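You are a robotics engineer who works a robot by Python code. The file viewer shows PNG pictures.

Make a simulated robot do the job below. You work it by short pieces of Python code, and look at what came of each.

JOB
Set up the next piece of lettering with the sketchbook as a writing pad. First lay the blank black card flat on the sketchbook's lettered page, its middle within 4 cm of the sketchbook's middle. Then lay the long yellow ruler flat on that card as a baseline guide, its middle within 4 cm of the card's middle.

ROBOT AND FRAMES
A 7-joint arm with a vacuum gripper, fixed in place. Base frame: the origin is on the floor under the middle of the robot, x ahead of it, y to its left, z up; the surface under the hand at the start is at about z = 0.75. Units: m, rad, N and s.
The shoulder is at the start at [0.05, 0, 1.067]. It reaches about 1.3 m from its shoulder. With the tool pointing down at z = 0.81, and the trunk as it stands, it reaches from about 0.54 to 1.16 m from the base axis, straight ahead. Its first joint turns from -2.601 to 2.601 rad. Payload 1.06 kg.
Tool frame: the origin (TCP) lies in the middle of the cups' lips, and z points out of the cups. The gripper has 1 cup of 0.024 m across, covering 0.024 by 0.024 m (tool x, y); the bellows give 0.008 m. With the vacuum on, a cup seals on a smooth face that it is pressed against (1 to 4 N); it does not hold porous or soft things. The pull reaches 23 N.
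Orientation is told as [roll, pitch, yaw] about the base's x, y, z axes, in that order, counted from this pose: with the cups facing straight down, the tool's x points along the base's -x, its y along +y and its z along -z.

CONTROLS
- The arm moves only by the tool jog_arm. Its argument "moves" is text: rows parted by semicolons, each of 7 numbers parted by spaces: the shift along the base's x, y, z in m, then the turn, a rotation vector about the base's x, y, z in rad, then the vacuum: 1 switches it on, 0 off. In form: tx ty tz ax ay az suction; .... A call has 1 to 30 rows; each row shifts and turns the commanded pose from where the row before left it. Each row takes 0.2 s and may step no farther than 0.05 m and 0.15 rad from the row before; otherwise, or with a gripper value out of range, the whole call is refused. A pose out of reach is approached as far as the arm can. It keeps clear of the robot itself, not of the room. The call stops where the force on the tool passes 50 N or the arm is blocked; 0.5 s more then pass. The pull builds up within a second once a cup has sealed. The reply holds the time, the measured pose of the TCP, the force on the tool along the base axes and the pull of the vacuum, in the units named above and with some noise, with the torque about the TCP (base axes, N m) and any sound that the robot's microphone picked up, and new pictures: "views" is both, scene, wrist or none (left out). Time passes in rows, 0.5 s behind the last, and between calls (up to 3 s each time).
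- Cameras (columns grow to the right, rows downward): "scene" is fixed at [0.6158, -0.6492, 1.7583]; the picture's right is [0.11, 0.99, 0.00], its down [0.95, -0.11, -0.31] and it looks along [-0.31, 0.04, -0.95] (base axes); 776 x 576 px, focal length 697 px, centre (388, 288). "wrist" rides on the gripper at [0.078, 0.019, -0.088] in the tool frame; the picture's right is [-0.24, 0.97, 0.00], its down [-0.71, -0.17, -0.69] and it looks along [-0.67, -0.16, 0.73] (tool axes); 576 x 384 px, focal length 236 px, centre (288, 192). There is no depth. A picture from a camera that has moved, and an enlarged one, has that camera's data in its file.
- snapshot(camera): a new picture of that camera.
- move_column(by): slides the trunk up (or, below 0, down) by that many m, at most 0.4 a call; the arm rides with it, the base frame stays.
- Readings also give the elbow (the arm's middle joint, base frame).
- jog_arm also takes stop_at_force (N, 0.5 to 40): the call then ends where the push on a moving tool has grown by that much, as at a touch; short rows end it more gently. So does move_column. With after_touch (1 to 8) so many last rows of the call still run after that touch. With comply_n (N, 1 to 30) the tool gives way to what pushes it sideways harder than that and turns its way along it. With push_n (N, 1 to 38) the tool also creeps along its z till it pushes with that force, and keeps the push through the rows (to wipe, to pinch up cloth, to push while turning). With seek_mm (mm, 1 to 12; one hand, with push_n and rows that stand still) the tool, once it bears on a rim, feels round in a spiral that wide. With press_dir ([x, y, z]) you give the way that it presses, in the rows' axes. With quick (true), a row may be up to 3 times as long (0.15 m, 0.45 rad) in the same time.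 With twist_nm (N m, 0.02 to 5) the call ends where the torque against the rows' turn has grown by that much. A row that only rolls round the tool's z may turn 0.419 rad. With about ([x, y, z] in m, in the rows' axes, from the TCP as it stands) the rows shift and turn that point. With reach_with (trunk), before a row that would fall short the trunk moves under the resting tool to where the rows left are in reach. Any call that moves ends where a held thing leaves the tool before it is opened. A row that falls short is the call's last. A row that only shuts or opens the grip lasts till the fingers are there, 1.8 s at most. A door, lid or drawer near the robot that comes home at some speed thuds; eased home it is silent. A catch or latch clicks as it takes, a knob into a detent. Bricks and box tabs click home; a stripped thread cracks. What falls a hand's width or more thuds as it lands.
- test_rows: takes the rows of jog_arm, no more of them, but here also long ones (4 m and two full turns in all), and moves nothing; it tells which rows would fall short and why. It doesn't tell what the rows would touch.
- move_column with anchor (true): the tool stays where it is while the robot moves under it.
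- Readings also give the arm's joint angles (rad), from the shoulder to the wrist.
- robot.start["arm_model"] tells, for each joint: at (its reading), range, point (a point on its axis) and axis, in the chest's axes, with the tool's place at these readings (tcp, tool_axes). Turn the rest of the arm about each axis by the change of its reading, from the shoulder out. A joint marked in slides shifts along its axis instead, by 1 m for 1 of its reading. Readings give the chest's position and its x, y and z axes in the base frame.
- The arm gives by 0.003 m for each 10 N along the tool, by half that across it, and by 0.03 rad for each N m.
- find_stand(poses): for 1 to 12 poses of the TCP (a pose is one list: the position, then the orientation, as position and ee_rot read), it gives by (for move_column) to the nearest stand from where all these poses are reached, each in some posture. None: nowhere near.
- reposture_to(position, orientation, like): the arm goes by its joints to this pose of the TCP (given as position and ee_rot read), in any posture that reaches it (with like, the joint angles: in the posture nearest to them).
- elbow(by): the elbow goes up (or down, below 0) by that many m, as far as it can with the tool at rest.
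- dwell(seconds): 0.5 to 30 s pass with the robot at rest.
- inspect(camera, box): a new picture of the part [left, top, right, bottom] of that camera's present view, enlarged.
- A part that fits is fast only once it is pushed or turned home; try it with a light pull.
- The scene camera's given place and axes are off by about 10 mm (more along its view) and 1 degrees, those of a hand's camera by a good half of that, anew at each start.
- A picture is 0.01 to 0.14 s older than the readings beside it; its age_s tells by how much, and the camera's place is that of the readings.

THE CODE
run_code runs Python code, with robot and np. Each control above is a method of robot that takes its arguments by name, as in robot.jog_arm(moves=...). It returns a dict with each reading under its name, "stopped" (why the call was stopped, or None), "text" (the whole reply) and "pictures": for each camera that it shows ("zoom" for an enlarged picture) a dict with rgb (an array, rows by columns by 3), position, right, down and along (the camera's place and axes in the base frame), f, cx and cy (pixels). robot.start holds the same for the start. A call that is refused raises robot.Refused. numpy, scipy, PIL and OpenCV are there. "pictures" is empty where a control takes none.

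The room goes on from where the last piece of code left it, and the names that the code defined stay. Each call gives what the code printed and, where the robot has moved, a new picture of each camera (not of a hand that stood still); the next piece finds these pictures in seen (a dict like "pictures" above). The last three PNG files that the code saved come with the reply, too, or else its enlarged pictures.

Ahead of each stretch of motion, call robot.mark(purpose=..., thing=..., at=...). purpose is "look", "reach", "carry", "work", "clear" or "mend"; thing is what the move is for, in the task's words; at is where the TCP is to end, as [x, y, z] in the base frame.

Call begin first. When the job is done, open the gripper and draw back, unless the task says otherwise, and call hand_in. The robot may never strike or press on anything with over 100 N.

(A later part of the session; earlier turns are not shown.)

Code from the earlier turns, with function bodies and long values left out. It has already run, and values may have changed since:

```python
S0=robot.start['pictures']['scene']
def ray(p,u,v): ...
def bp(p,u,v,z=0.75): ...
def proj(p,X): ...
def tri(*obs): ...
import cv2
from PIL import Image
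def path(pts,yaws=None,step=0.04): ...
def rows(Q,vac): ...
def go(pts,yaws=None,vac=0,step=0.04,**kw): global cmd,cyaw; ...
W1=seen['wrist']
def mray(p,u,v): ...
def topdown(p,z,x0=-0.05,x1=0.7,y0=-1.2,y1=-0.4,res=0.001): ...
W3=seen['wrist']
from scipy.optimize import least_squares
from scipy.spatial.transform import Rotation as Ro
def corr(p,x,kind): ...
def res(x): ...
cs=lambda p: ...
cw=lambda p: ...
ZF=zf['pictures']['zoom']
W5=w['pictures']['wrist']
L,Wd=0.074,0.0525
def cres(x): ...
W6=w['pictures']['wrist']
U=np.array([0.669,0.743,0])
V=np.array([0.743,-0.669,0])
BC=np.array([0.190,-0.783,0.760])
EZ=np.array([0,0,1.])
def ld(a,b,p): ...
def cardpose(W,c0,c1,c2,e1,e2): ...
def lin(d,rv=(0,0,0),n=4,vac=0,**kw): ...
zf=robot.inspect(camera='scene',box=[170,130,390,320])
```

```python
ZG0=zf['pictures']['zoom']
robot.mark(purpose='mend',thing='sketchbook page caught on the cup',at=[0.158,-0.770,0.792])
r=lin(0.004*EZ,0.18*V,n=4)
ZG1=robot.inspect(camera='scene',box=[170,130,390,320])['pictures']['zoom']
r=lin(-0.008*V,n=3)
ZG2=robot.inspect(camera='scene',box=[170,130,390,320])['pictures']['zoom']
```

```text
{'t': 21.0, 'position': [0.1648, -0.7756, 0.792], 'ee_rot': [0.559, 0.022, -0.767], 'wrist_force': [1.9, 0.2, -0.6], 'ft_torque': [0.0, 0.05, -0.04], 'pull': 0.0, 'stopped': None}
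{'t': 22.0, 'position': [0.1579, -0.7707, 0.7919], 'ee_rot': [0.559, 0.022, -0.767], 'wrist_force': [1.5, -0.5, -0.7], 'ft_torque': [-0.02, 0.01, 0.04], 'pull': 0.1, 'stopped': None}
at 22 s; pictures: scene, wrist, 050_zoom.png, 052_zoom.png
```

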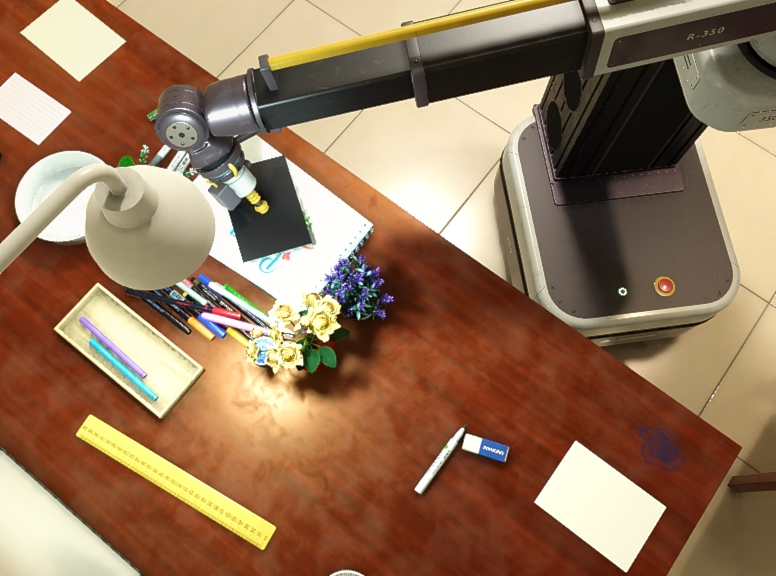

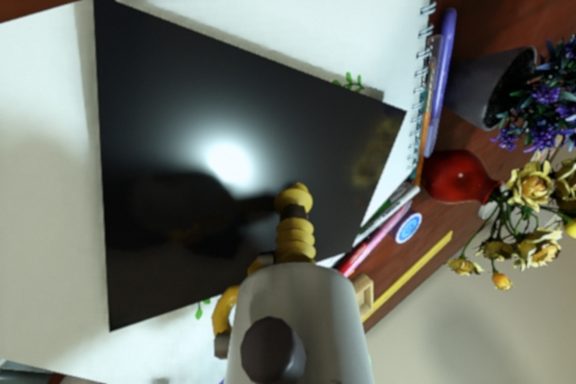

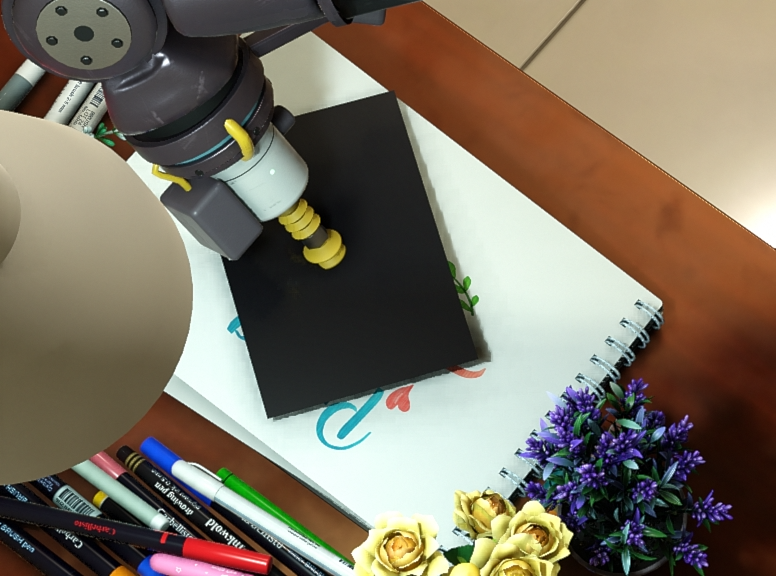

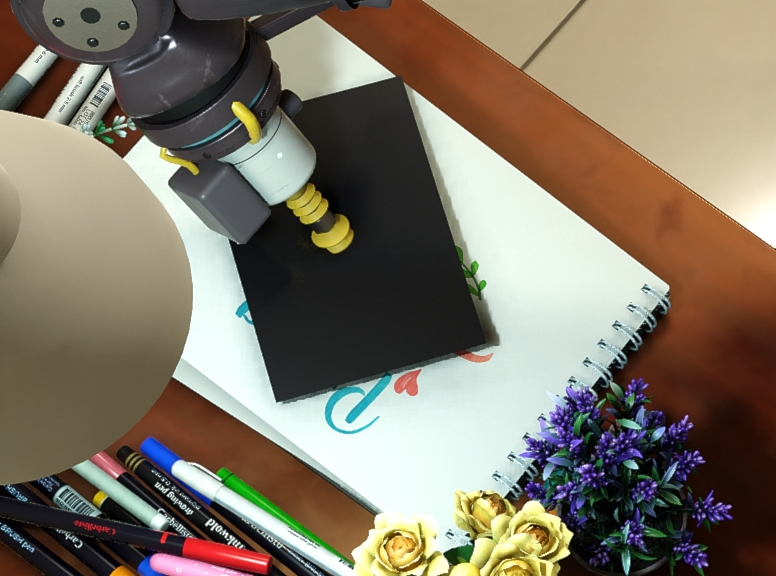

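```python
W7=seen['wrist']
def cuplook():
    a=robot.inspect(camera='wrist',box=[255,170,335,250]);Image.fromarray(a['pictures']['zoom']['rgb']).resize((1152,768),Image.LANCZOS).save('a.png')
    q=proj(cs(S0),r['position'])
    b=robot.inspect(camera='scene',box=[int(q[0]-40),int(q[1]-30),int(q[0]+40),int(q[1]+30)]);Image.fromarray(b['pictures']['zoom']['rgb']).save('b.png')
    return a['pictures']['zoom'],b['pictures']['zoom']
CA,CB=cuplook()
cardpose(W7,[406,111],[352,250],[110,331],[94,0],[113,0])
Image.fromarray(W7['rgb']).resize((1152,768),Image.LANCZOS).save('c.png')
```

```text
[ 0.1578 -0.773   0.7936 -0.0751  0.0689  0.1906] 1.0438054990544146
[[ 0.2201 -0.7076  0.7846]
 [ 0.2404 -0.8103  0.7925]
 [ 0.0955 -0.8383  0.8026]
 [ 0.0751 -0.7356  0.7948]]
at 22 s; pictures: a.png, b.png, c.png
```

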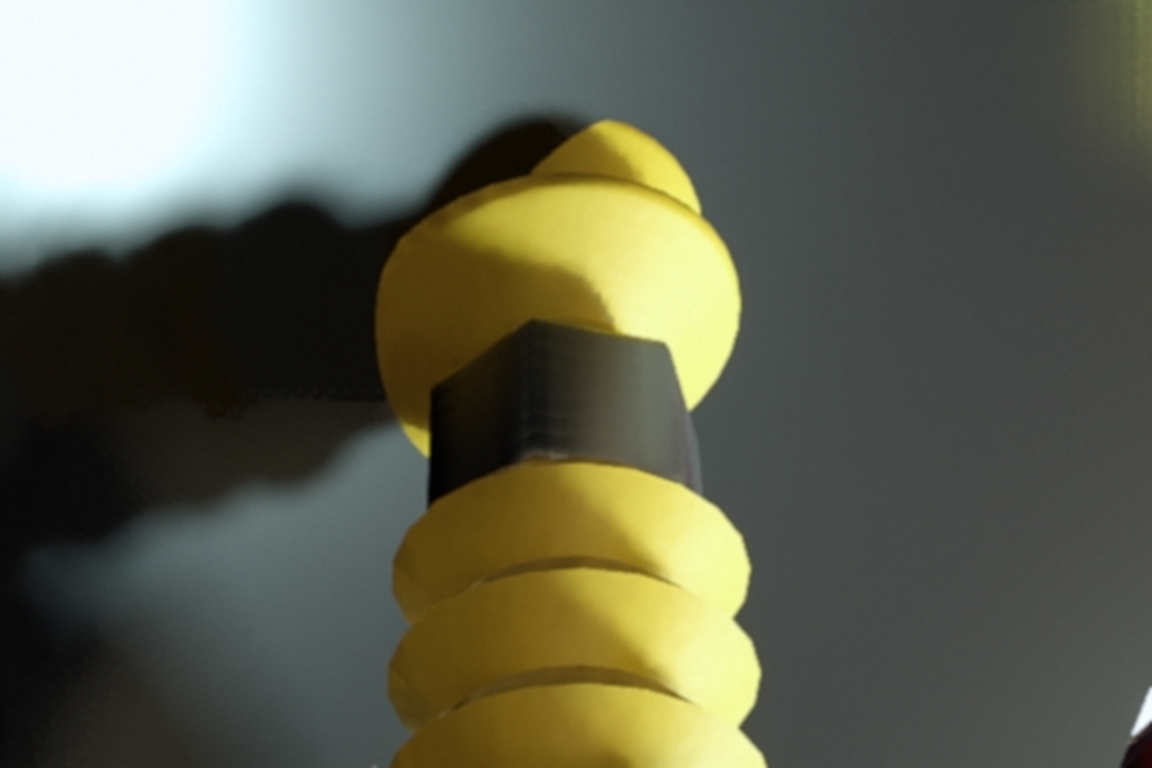

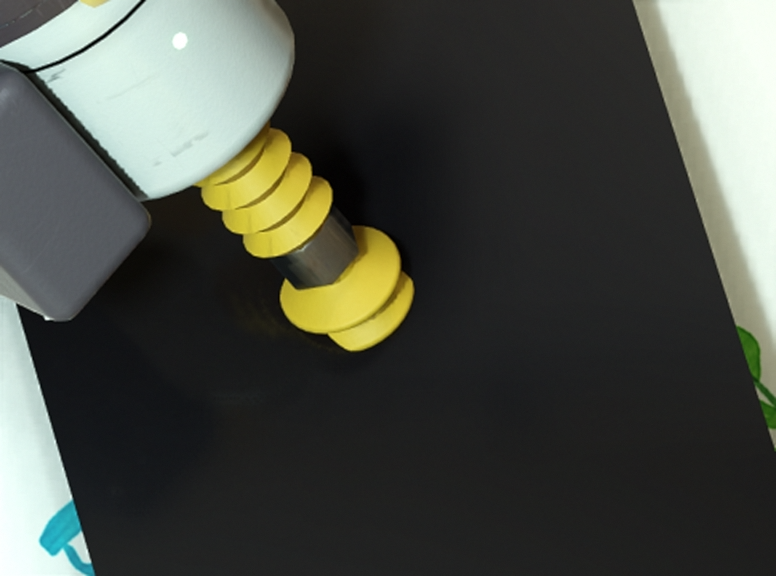

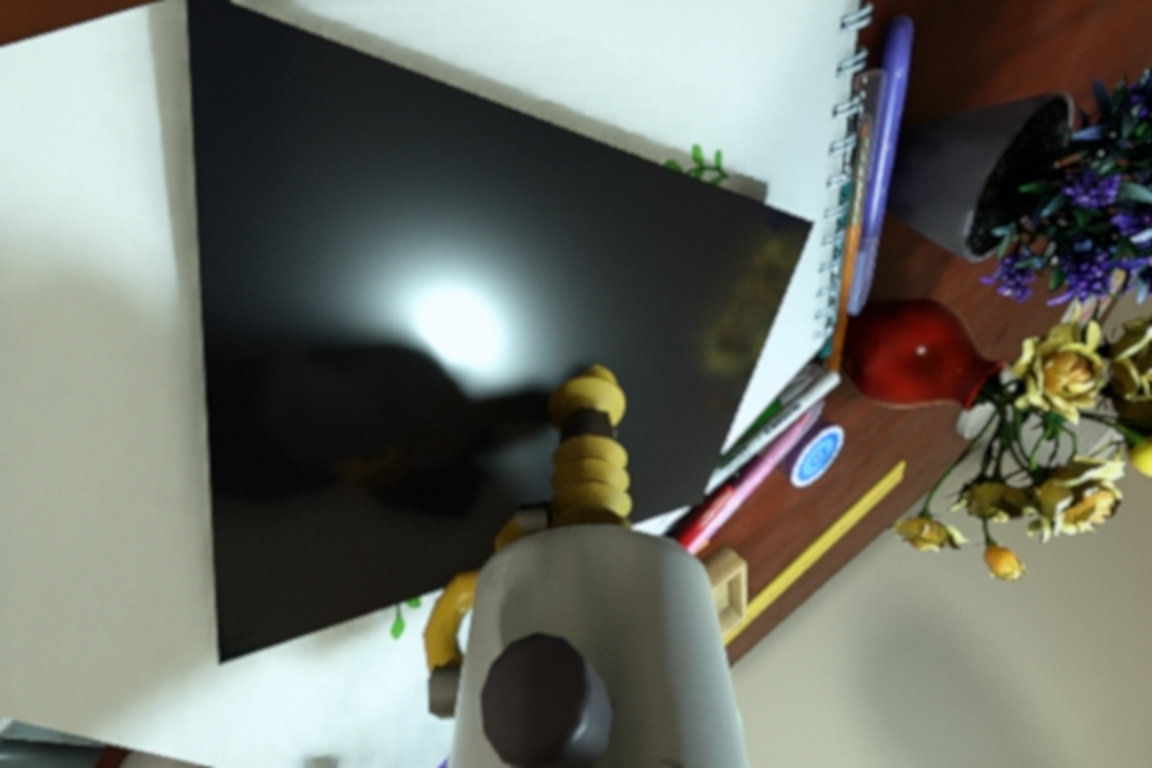

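```python
def still(n=3,vac=0): return ';'.join(['0 0 0 0 0 0 %d'%vac]*n)
def mv(d,rv=(0,0,0),n=2,vac=0,hold=3,**kw):
    global r
    row='%.5f %.5f %.5f %.5f %.5f %.5f %d'%(*(np.array(d)/n),*(np.array(rv)/n),vac)
    r=robot.jog_arm(moves=';'.join([row]*n)+(';'+still(hold,vac) if hold else ''),**kw)
    F=np.array(r.get('mean force',r['wrist_force']));T=np.array(r['ft_torque'])
    print(r['t'],r['position'],r['ee_rot'],'Fuvz',np.round([F@U,F@V,F[2]],2),'Tuvz',np.round([T@U,T@V,T[2]],2),'pull',r['pull'],r['stopped'])
    for l in r['text'].split('\n'):
        if 'sound' in l or 'heard' in l: print(l)
    return r
def cupimg():
    a=robot.inspect(camera='wrist',box=[255,160,335,240])['pictures']['zoom']['rgb'][:,96:480]
    b=robot.inspect(camera='scene',box=[170,130,390,320])['pictures']['zoom']['rgb']
    return np.vstack([a,cv2.resize(b[:,100:700],(384,369),interpolation=cv2.INTER_AREA)])
robot.mark(purpose='mend',thing='sketchbook',at=[0.162,-0.775,0.792])
ims=[cupimg()]
mv(0.002*V,n=1);ims.append(cupimg())
mv(0.004*V,n=1);ims.append(cupimg())
Image.fromarray(np.hstack(ims)).save('a.png')
Image.fromarray(np.hstack([cv2.resize(W['rgb'][160:240,255:335],(384,384),interpolation=cv2.INTER_CUBIC) for W in (W1,W3,W5)])).save('b.png')
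```

```text
22.8 [0.1572, -0.7718, 0.7897] [0.56, 0.019, -0.769] Fuvz [ 0.55 -2.19 -0.53] Tuvz [-0.02 -0.01 -0.01] pull 0.1 None
23.7 [0.1609, -0.7748, 0.7906] [0.559, 0.021, -0.767] Fuvz [ 0.11 -1.35 -0.29] Tuvz [-0.   -0.05  0.02] pull 0.0 None
at 24 s; pictures: scene, wrist, a.png, b.png
```

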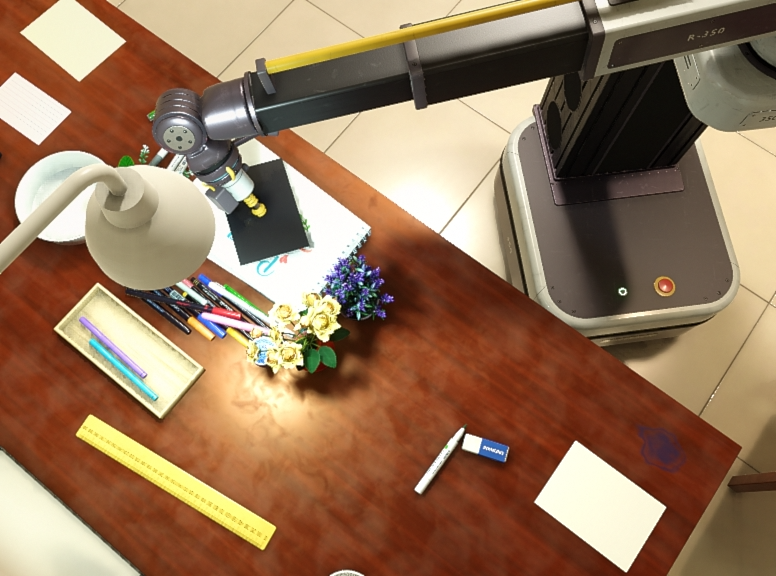

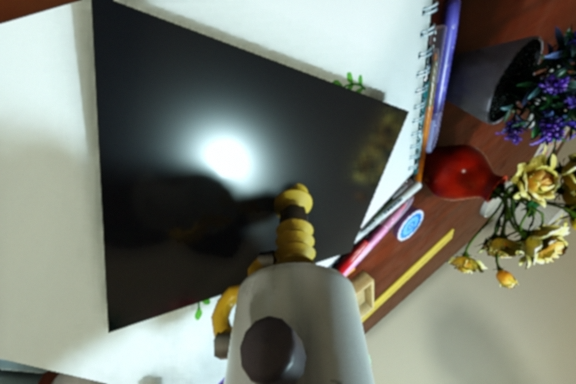

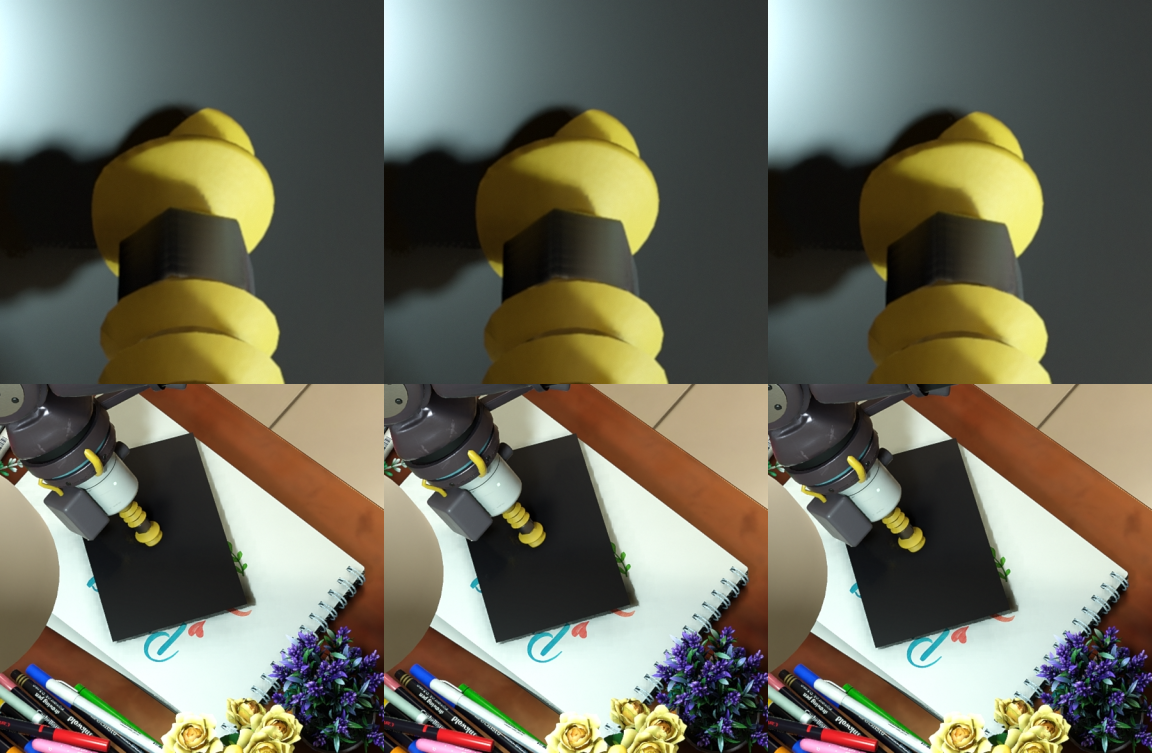

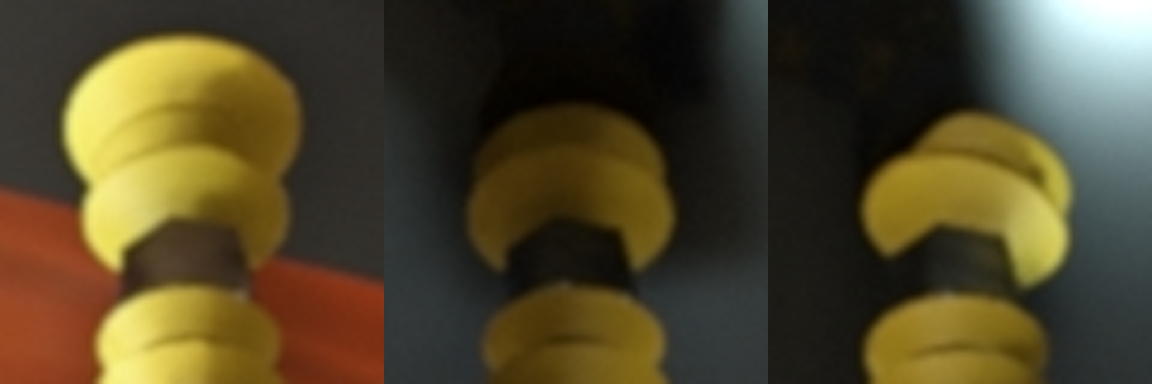

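```python
robot.mark(purpose='mend',thing='sketchbook page caught on the cup',at=[0.156,-0.781,0.792])
mv(-0.002*U,-0.15*V,n=3);ims=[cupimg()]
mv(-0.006*U+0.0012*EZ,n=3);ims.append(cupimg())
Image.fromarray(np.hstack(ims)).save('a.png')
ZG3=robot.inspect(camera='scene',box=[170,130,390,320])['pictures']['zoom'];Image.fromarray(ZG3['rgb']).save('b.png')
```

```text
25.1 [0.1604, -0.7757, 0.792] [0.411, 0.016, -0.771] Fuvz [ 0.74 -1.97 -0.39] Tuvz [-0.02 -0.01  0.02] pull 0.0 None
26.4 [0.1573, -0.7814, 0.7904] [0.41, 0.016, -0.768] Fuvz [ 2.31 -0.06 -1.01] Tuvz [-0.03 -0.02  0.11] pull 0.0 None
at 26 s; pictures: scene, wrist, a.png, b.png
```

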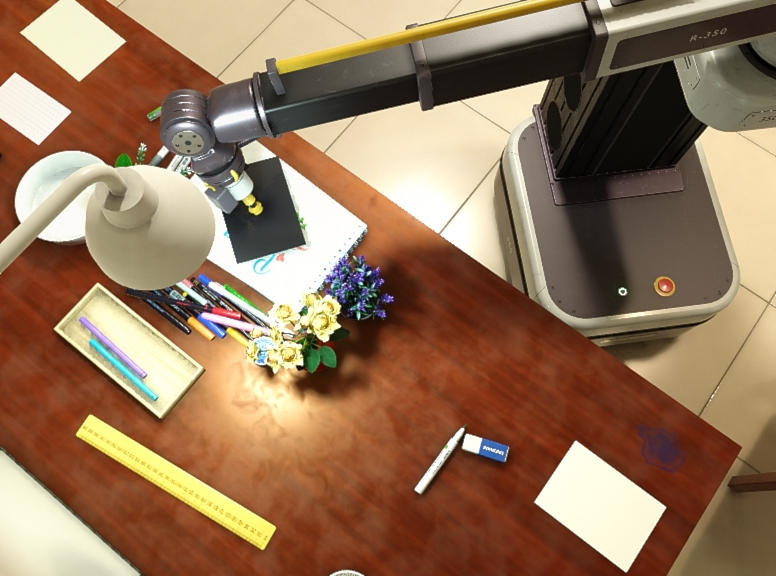

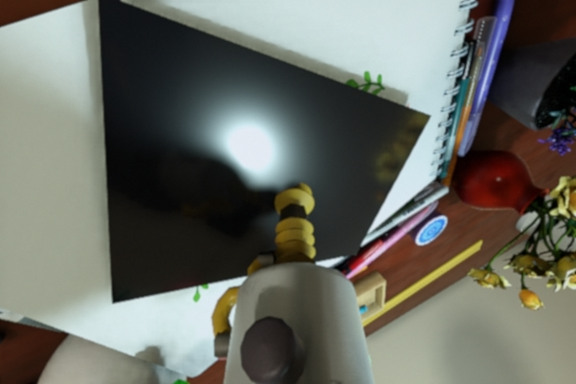

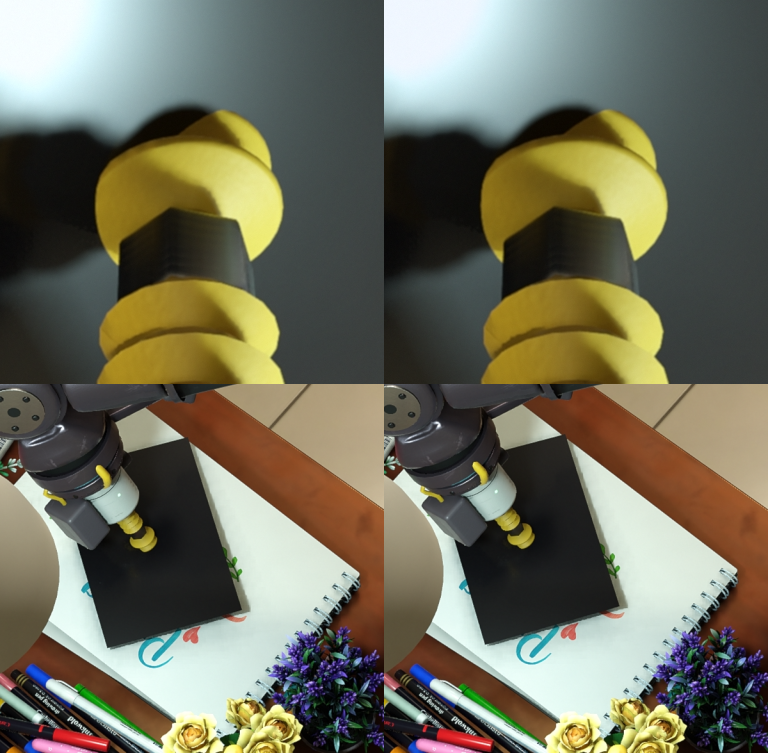

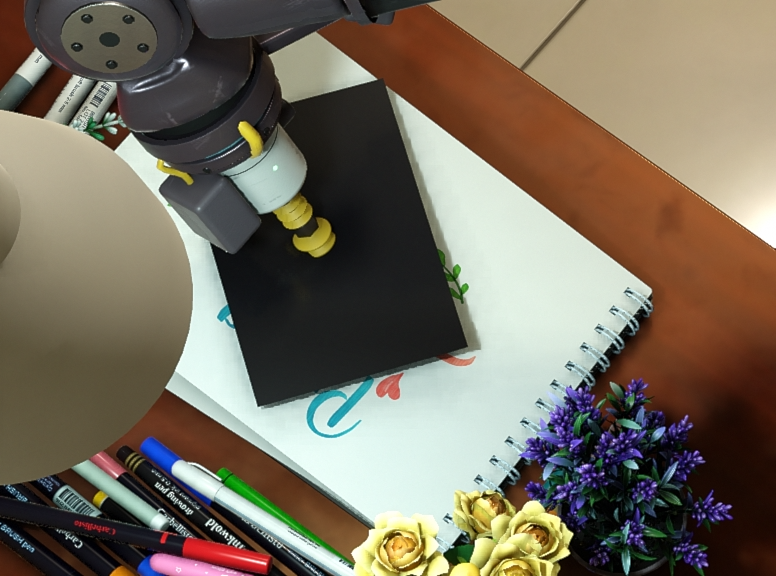

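```python
robot.mark(purpose='mend',thing='sketchbook page caught on the cup',at=[0.171,-0.788,0.765])
mv(0.005*U+0.015*V-0.006*EZ,-0.10*V,n=5,hold=0)
mv(-0.020*EZ,-0.31*V,n=8);ims=[cupimg()]
Image.fromarray(np.hstack(ims)).save('a.png')
```

```text
27.8 [0.1708, -0.7862, 0.7862] [0.311, 0.012, -0.771] Fuvz [-2.6  -1.69  0.1 ] Tuvz [-0.02 -0.02  0.01] pull 0.1 None
30.3 [0.1708, -0.7888, 0.7681] [0.023, -0.004, -0.774] Fuvz [-3.58  0.7   5.55] Tuvz [-0.    0.76  0.05] pull 0.0 None
at 30 s; pictures: scene, wrist, a.png
```

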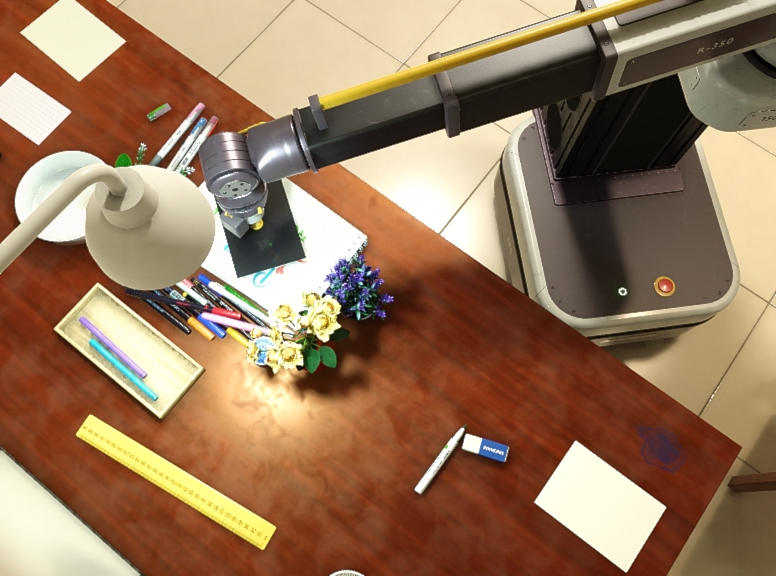

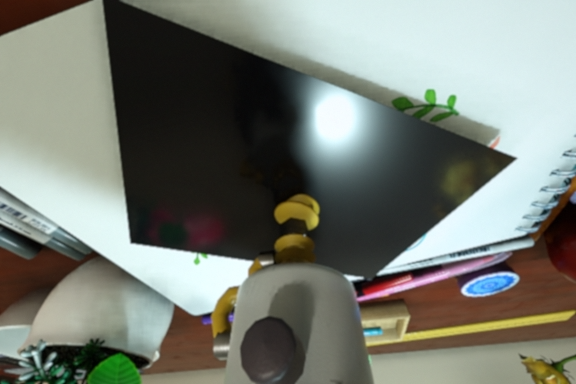

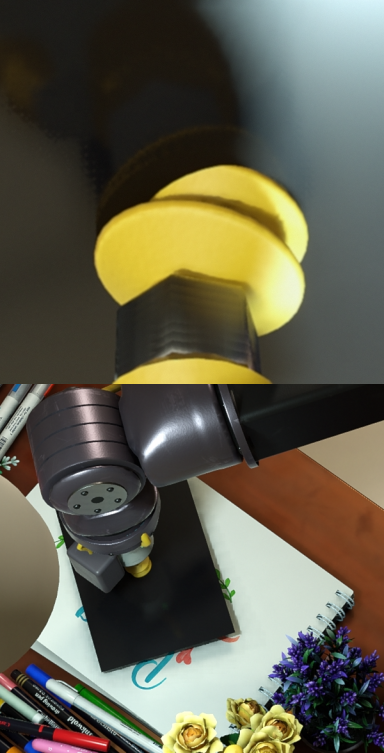

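```python
robot.mark(purpose='mend',thing='sketchbook page caught on the cup',at=[0.171,-0.788,0.760])
ims=[]
prev=0.76
for d,a in [(-0.006,0.0),(-0.002,-0.05),(0,-0.05)]:
    mv(d*EZ,a*V,n=2,hold=2);ims.append(cupimg())
    T=np.array(r['ft_torque'])@V
    if T<prev-0.15 or T>1.6 or r['wrist_force'][2]>22: break
    prev=T
Image.fromarray(np.hstack(ims)).save('a.png')
```

```text
31.3 [0.1707, -0.7876, 0.7623] [0.028, 0.0, -0.777] Fuvz [-4.63  0.85  6.68] Tuvz [-0.08  0.9  -0.02] pull 0.0 None
32.2 [0.171, -0.789, 0.7614] [-0.017, -0.002, -0.778] Fuvz [-4.14 -0.11  7.58] Tuvz [-0.06  1.08 -0.03] pull 0.1 None
33.3 [0.1706, -0.7888, 0.7625] [-0.062, -0.004, -0.78] Fuvz [-5.84 -0.27  9.3 ] Tuvz [-0.01  1.34 -0.05] pull 0.0 None
at 33 s; pictures: scene, wrist, a.png
```

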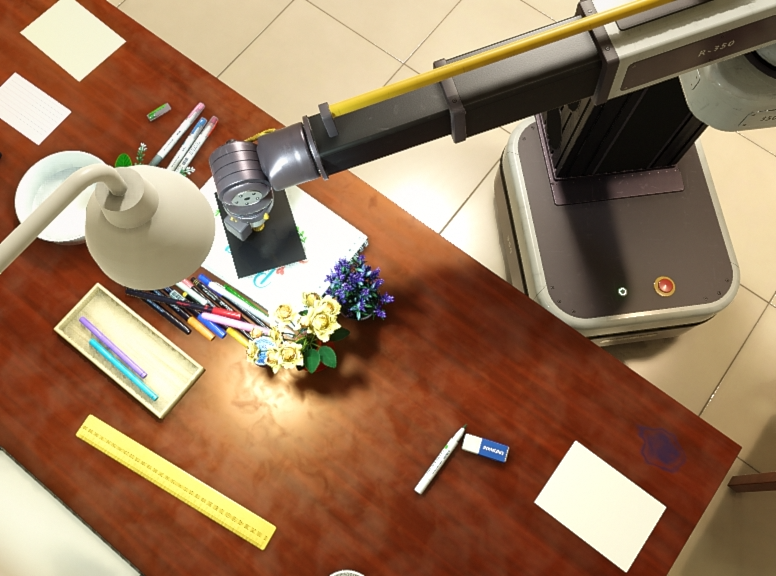

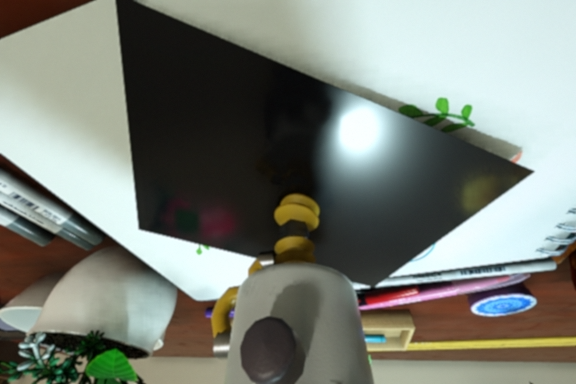

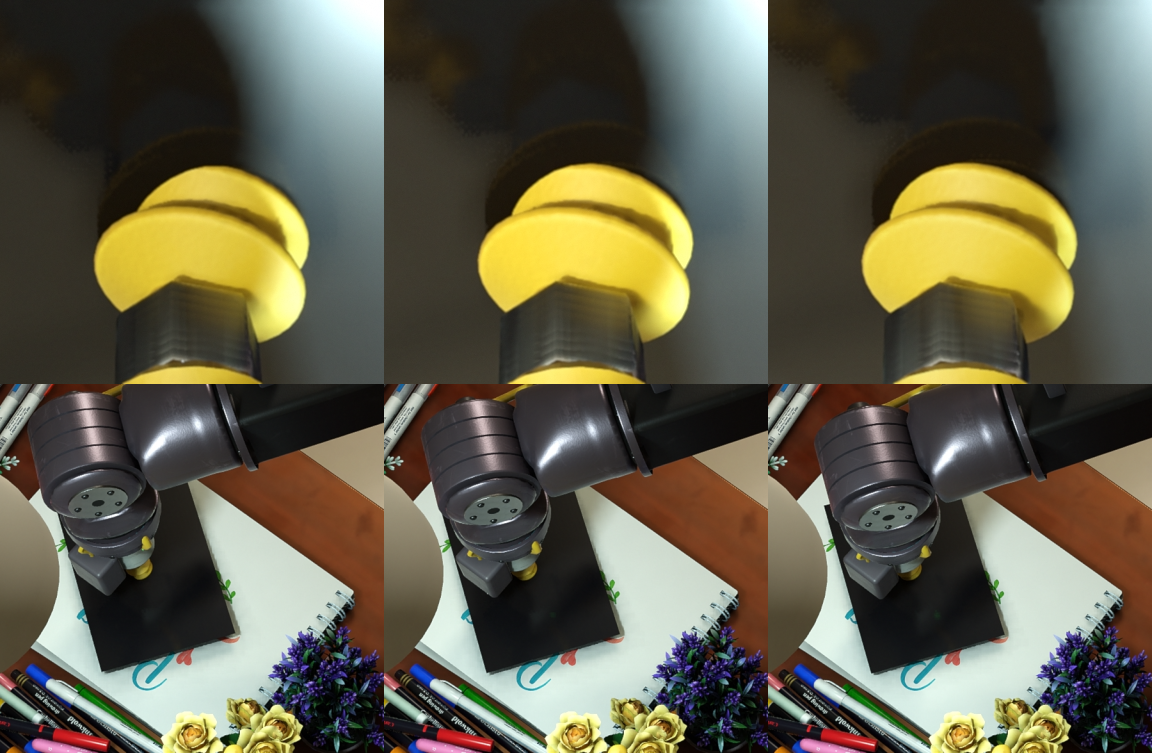

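```python
ims=[];prev=1.34
for d,a in [(-0.002,-0.04),(-0.001,-0.04),(0,-0.04),(0,-0.04)]:
    mv(d*EZ-0.0003*U,a*V,n=2,hold=2);ims.append(cupimg())
    T=np.array(r['ft_torque'])@V
    if T<prev-0.15 or T>2.0 or r['wrist_force'][2]>25: break
    prev=T
Image.fromarray(np.hstack(ims)).save('a.png')
```

```text
34.2 [0.1699, -0.7879, 0.7616] [-0.087, -0.003, -0.778] Fuvz [-7.02  1.21 12.5 ] Tuvz [-0.    1.78 -0.01] pull 0.2 None
35.1 [0.1698, -0.7881, 0.7614] [-0.113, -0.008, -0.777] Fuvz [-7.51  1.46 15.96] Tuvz [-0.05  2.22 -0.08] pull 0.0 None
at 35 s; pictures: scene, wrist, a.png
```

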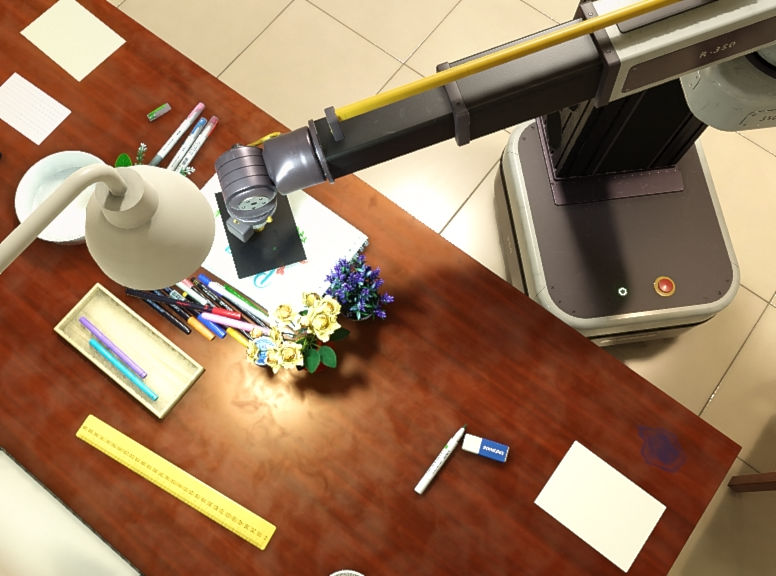

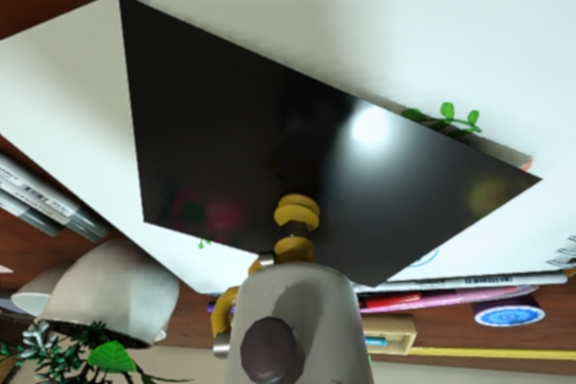

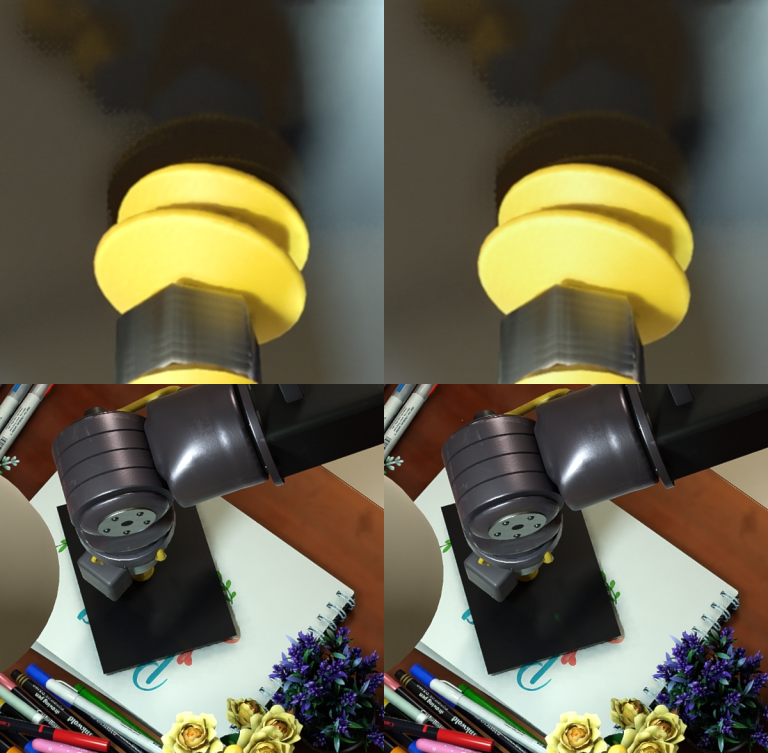

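```python
ims=[]
mv(0.001*EZ,0.03*V,n=1,hold=4,vac=1);ims.append(cupimg())
Image.fromarray(np.hstack(ims)).save('a.png')
```

```text
36.2 [0.17, -0.7878, 0.7616] [-0.096, -0.005, -0.778] Fuvz [-5.41  0.25 12.39] Tuvz [-0.06  1.77 -0.03] pull 16.0 None
at 36 s; pictures: scene, wrist, a.png
```

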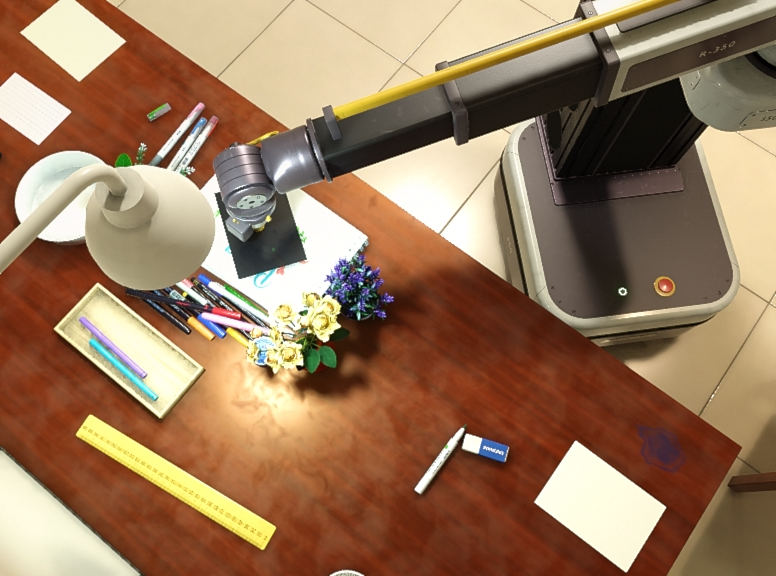

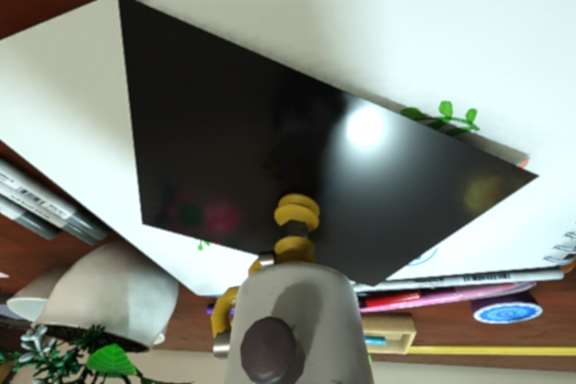

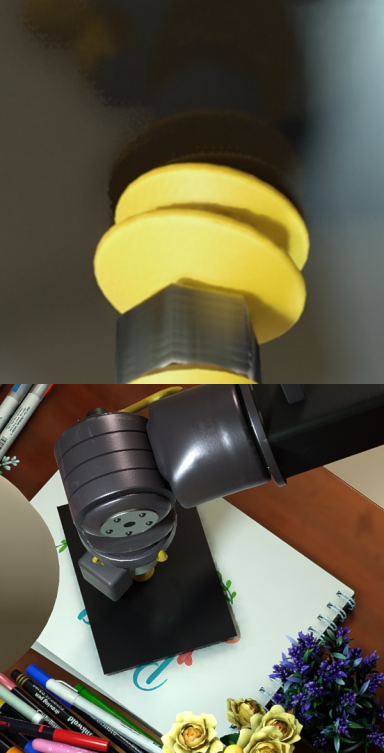

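```python
ims=[]
mv(0.001*EZ,0.04*V,n=1,hold=4,vac=0);ims.append(cupimg())
if np.array(r['ft_torque'])@V>0.5:
    mv(0.024*EZ,0.30*V,n=6,hold=3);ims.append(cupimg())
Image.fromarray(np.hstack(ims)).save('a.png')
```

```text
37.3 [0.1712, -0.7882, 0.7611] [-0.066, -0.008, -0.779] Fuvz [-4.55  0.84 10.05] Tuvz [-0.03  1.44  0.05] pull 0.0 None
39.2 [0.1712, -0.787, 0.7815] [0.188, 0.006, -0.772] Fuvz [ 1.42  0.85 -0.06] Tuvz [0.04 0.   0.  ] pull 0.1 None
at 39 s; pictures: scene, wrist, a.png
```

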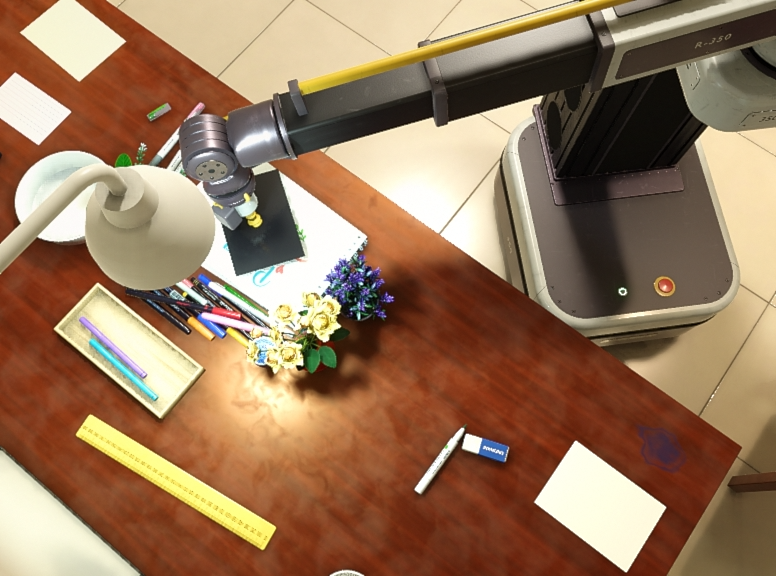

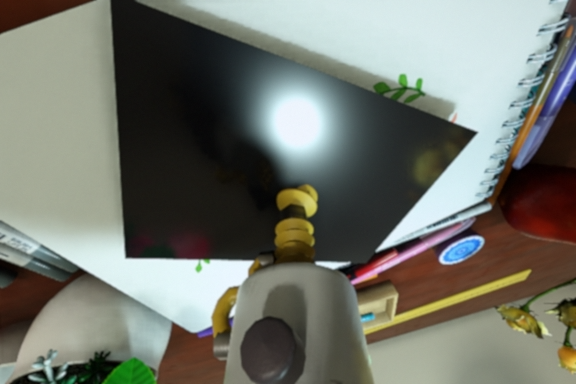

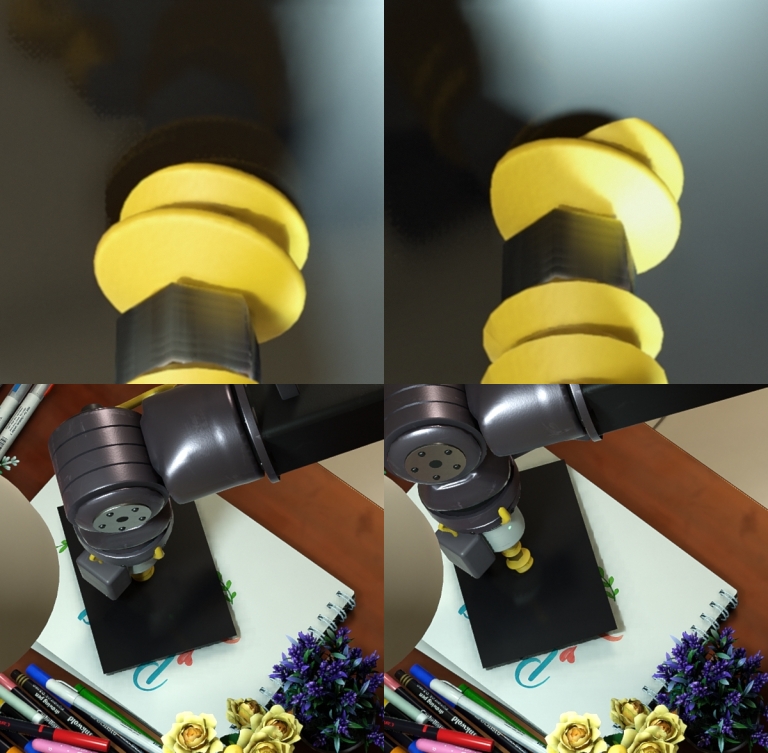

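```python
def bookimg():
    return robot.inspect(camera='scene',box=[170,120,400,320])['pictures']['zoom']
robot.mark(purpose='mend',thing='sketchbook page caught on the cup',at=[0.171,-0.787,0.772])
mv(-0.009*EZ+0.001*U,0.14*V,n=3,hold=0);B0=bookimg()
mv([0,0,0],[0,0,-0.2],n=3,hold=2,about=list(0.002*U));B1=bookimg()
Image.fromarray(B0['rgb']).save('a.png');Image.fromarray(B1['rgb']).save('b.png')
```

```text
40.2 [0.1706, -0.7872, 0.7734] [0.333, 0.018, -0.767] Fuvz [-0.8  1.8 -0.7] Tuvz [0.01 0.01 0.01] pull 0.0 None
41.3 [0.1707, -0.7854, 0.7724] [0.334, 0.009, -0.96] Fuvz [ 0.68  0.37 -0.15] Tuvz [-0.15 -0.02  0.3 ] pull 0.0 None
at 41 s; pictures: scene, wrist, a.png, b.png
```

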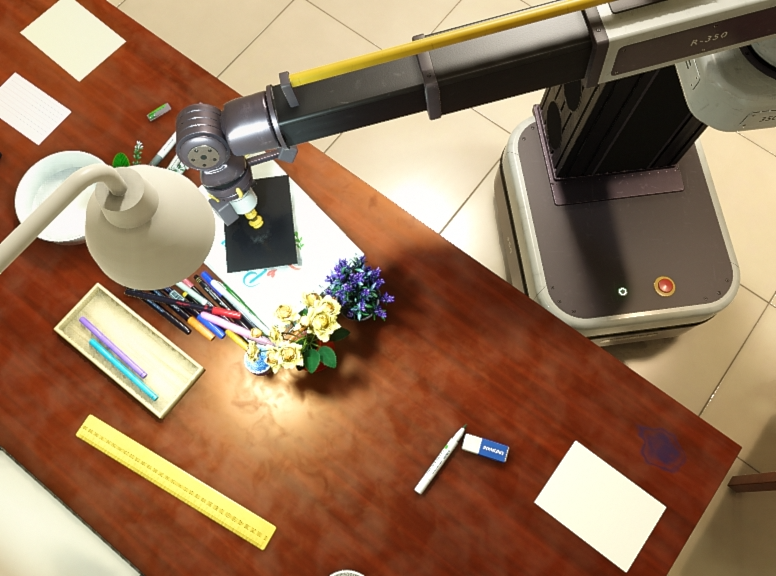

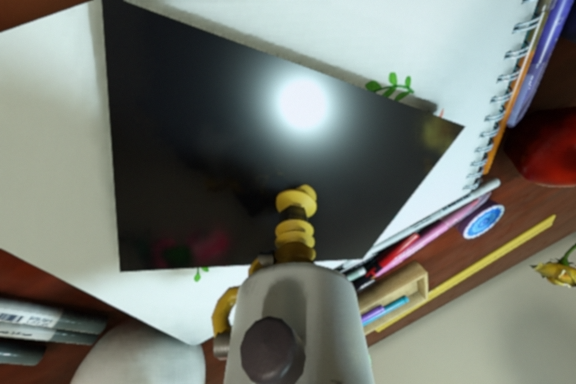

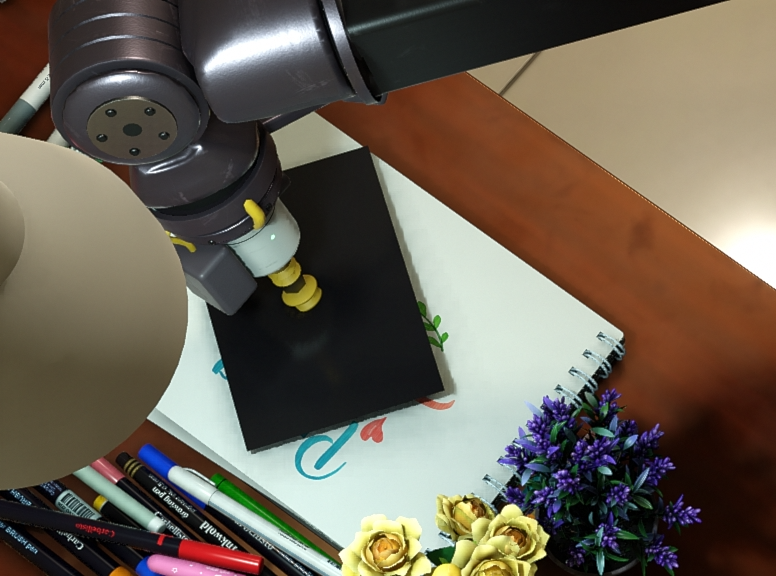

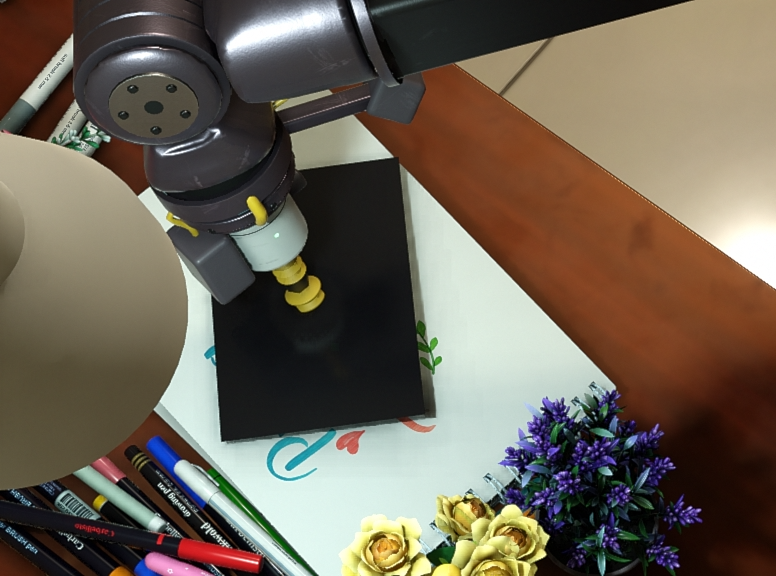

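```python
def toolR(): return Ro.from_euler('xyz',r['ee_rot']).as_matrix()
ax=toolR()@np.array([0,0,-1.]);print(ax)
robot.mark(purpose='mend',thing='sketchbook page caught on the cup',at=[0.172,-0.784,0.760])
mv(-0.014*EZ,n=5,hold=0,stop_at_force=2.5)
mv(0.006*ax-0.012*EZ,n=7,hold=0,stop_at_force=17);ims=[cupimg()]
Image.fromarray(np.hstack(ims)).save('a.png')
```

```text
[ 0.2637  0.195  -0.9447]
42.8 [0.1702, -0.7857, 0.7664] [0.334, 0.005, -0.963] Fuvz [0.42 0.16 1.9 ] Tuvz [-0.13 -0.03  0.26] pull 0.0 stopped in row 5: the force on the tool changed by as much as was asked; the commanded pose now lies on the row's line, as far along as the tool got
44.8 [0.1721, -0.7842, 0.7602] [0.327, 0.01, -0.964] Fuvz [ 3.28 -0.39  7.1 ] Tuvz [-0.18 -0.14  0.27] pull 0.0 stopped in row 7: the force on the tool changed by as much as was asked; the commanded pose now lies on the row's line, as far along as the tool got
at 45 s; pictures: scene, wrist, a.png
```

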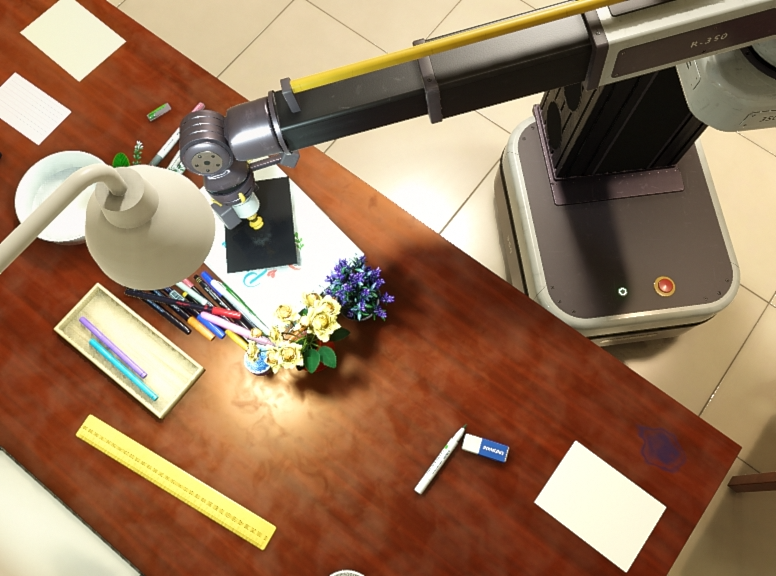

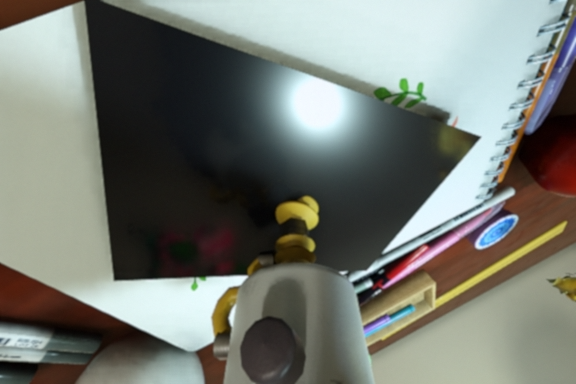

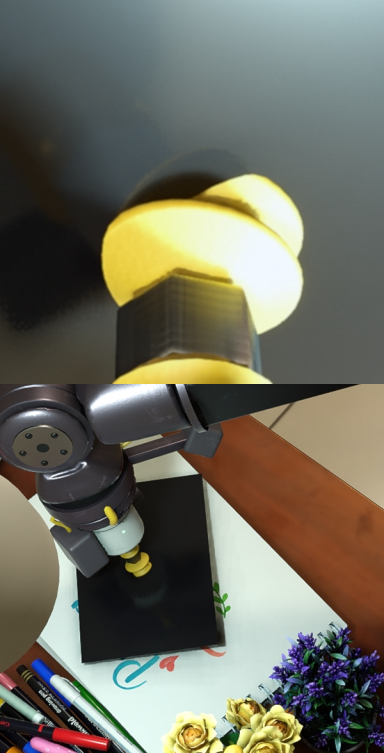

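```python
mv(-0.004*EZ+0.0005*U,n=2,hold=2);Wa=robot.snapshot(camera='wrist')['pictures']['wrist']
piv=-0.009*np.array([0.80,0.59,0])
mv([0,0,0],[0,0,0.09],n=2,hold=2,about=list(piv))
mv([0,0,0],[0,0,0.09],n=2,hold=2,about=list(piv));B2=bookimg();Wb=robot.snapshot(camera='wrist')['pictures']['wrist']
Image.fromarray(B2['rgb']).save('a.png');Image.fromarray(np.hstack([Wa['rgb'],Wb['rgb']])).save('b.png')
```

```text
45.7 [0.1739, -0.7834, 0.7587] [0.327, 0.008, -0.964] Fuvz [ 2.55 -0.67 12.7 ] Tuvz [-0.14 -0.18  0.2 ] pull 0.1 None
46.7 [0.1716, -0.7848, 0.7585] [0.329, 0.019, -0.901] Fuvz [ 2.15 -1.17 11.48] Tuvz [ 0.27 -0.11 -0.55] pull 0.1 None
47.6 [0.1711, -0.7844, 0.7585] [0.329, 0.023, -0.811] Fuvz [ 2.18  2.27 11.75] Tuvz [ 0.33 -0.07 -0.57] pull 0.1 None
at 48 s; pictures: scene, wrist, a.png, b.png
```

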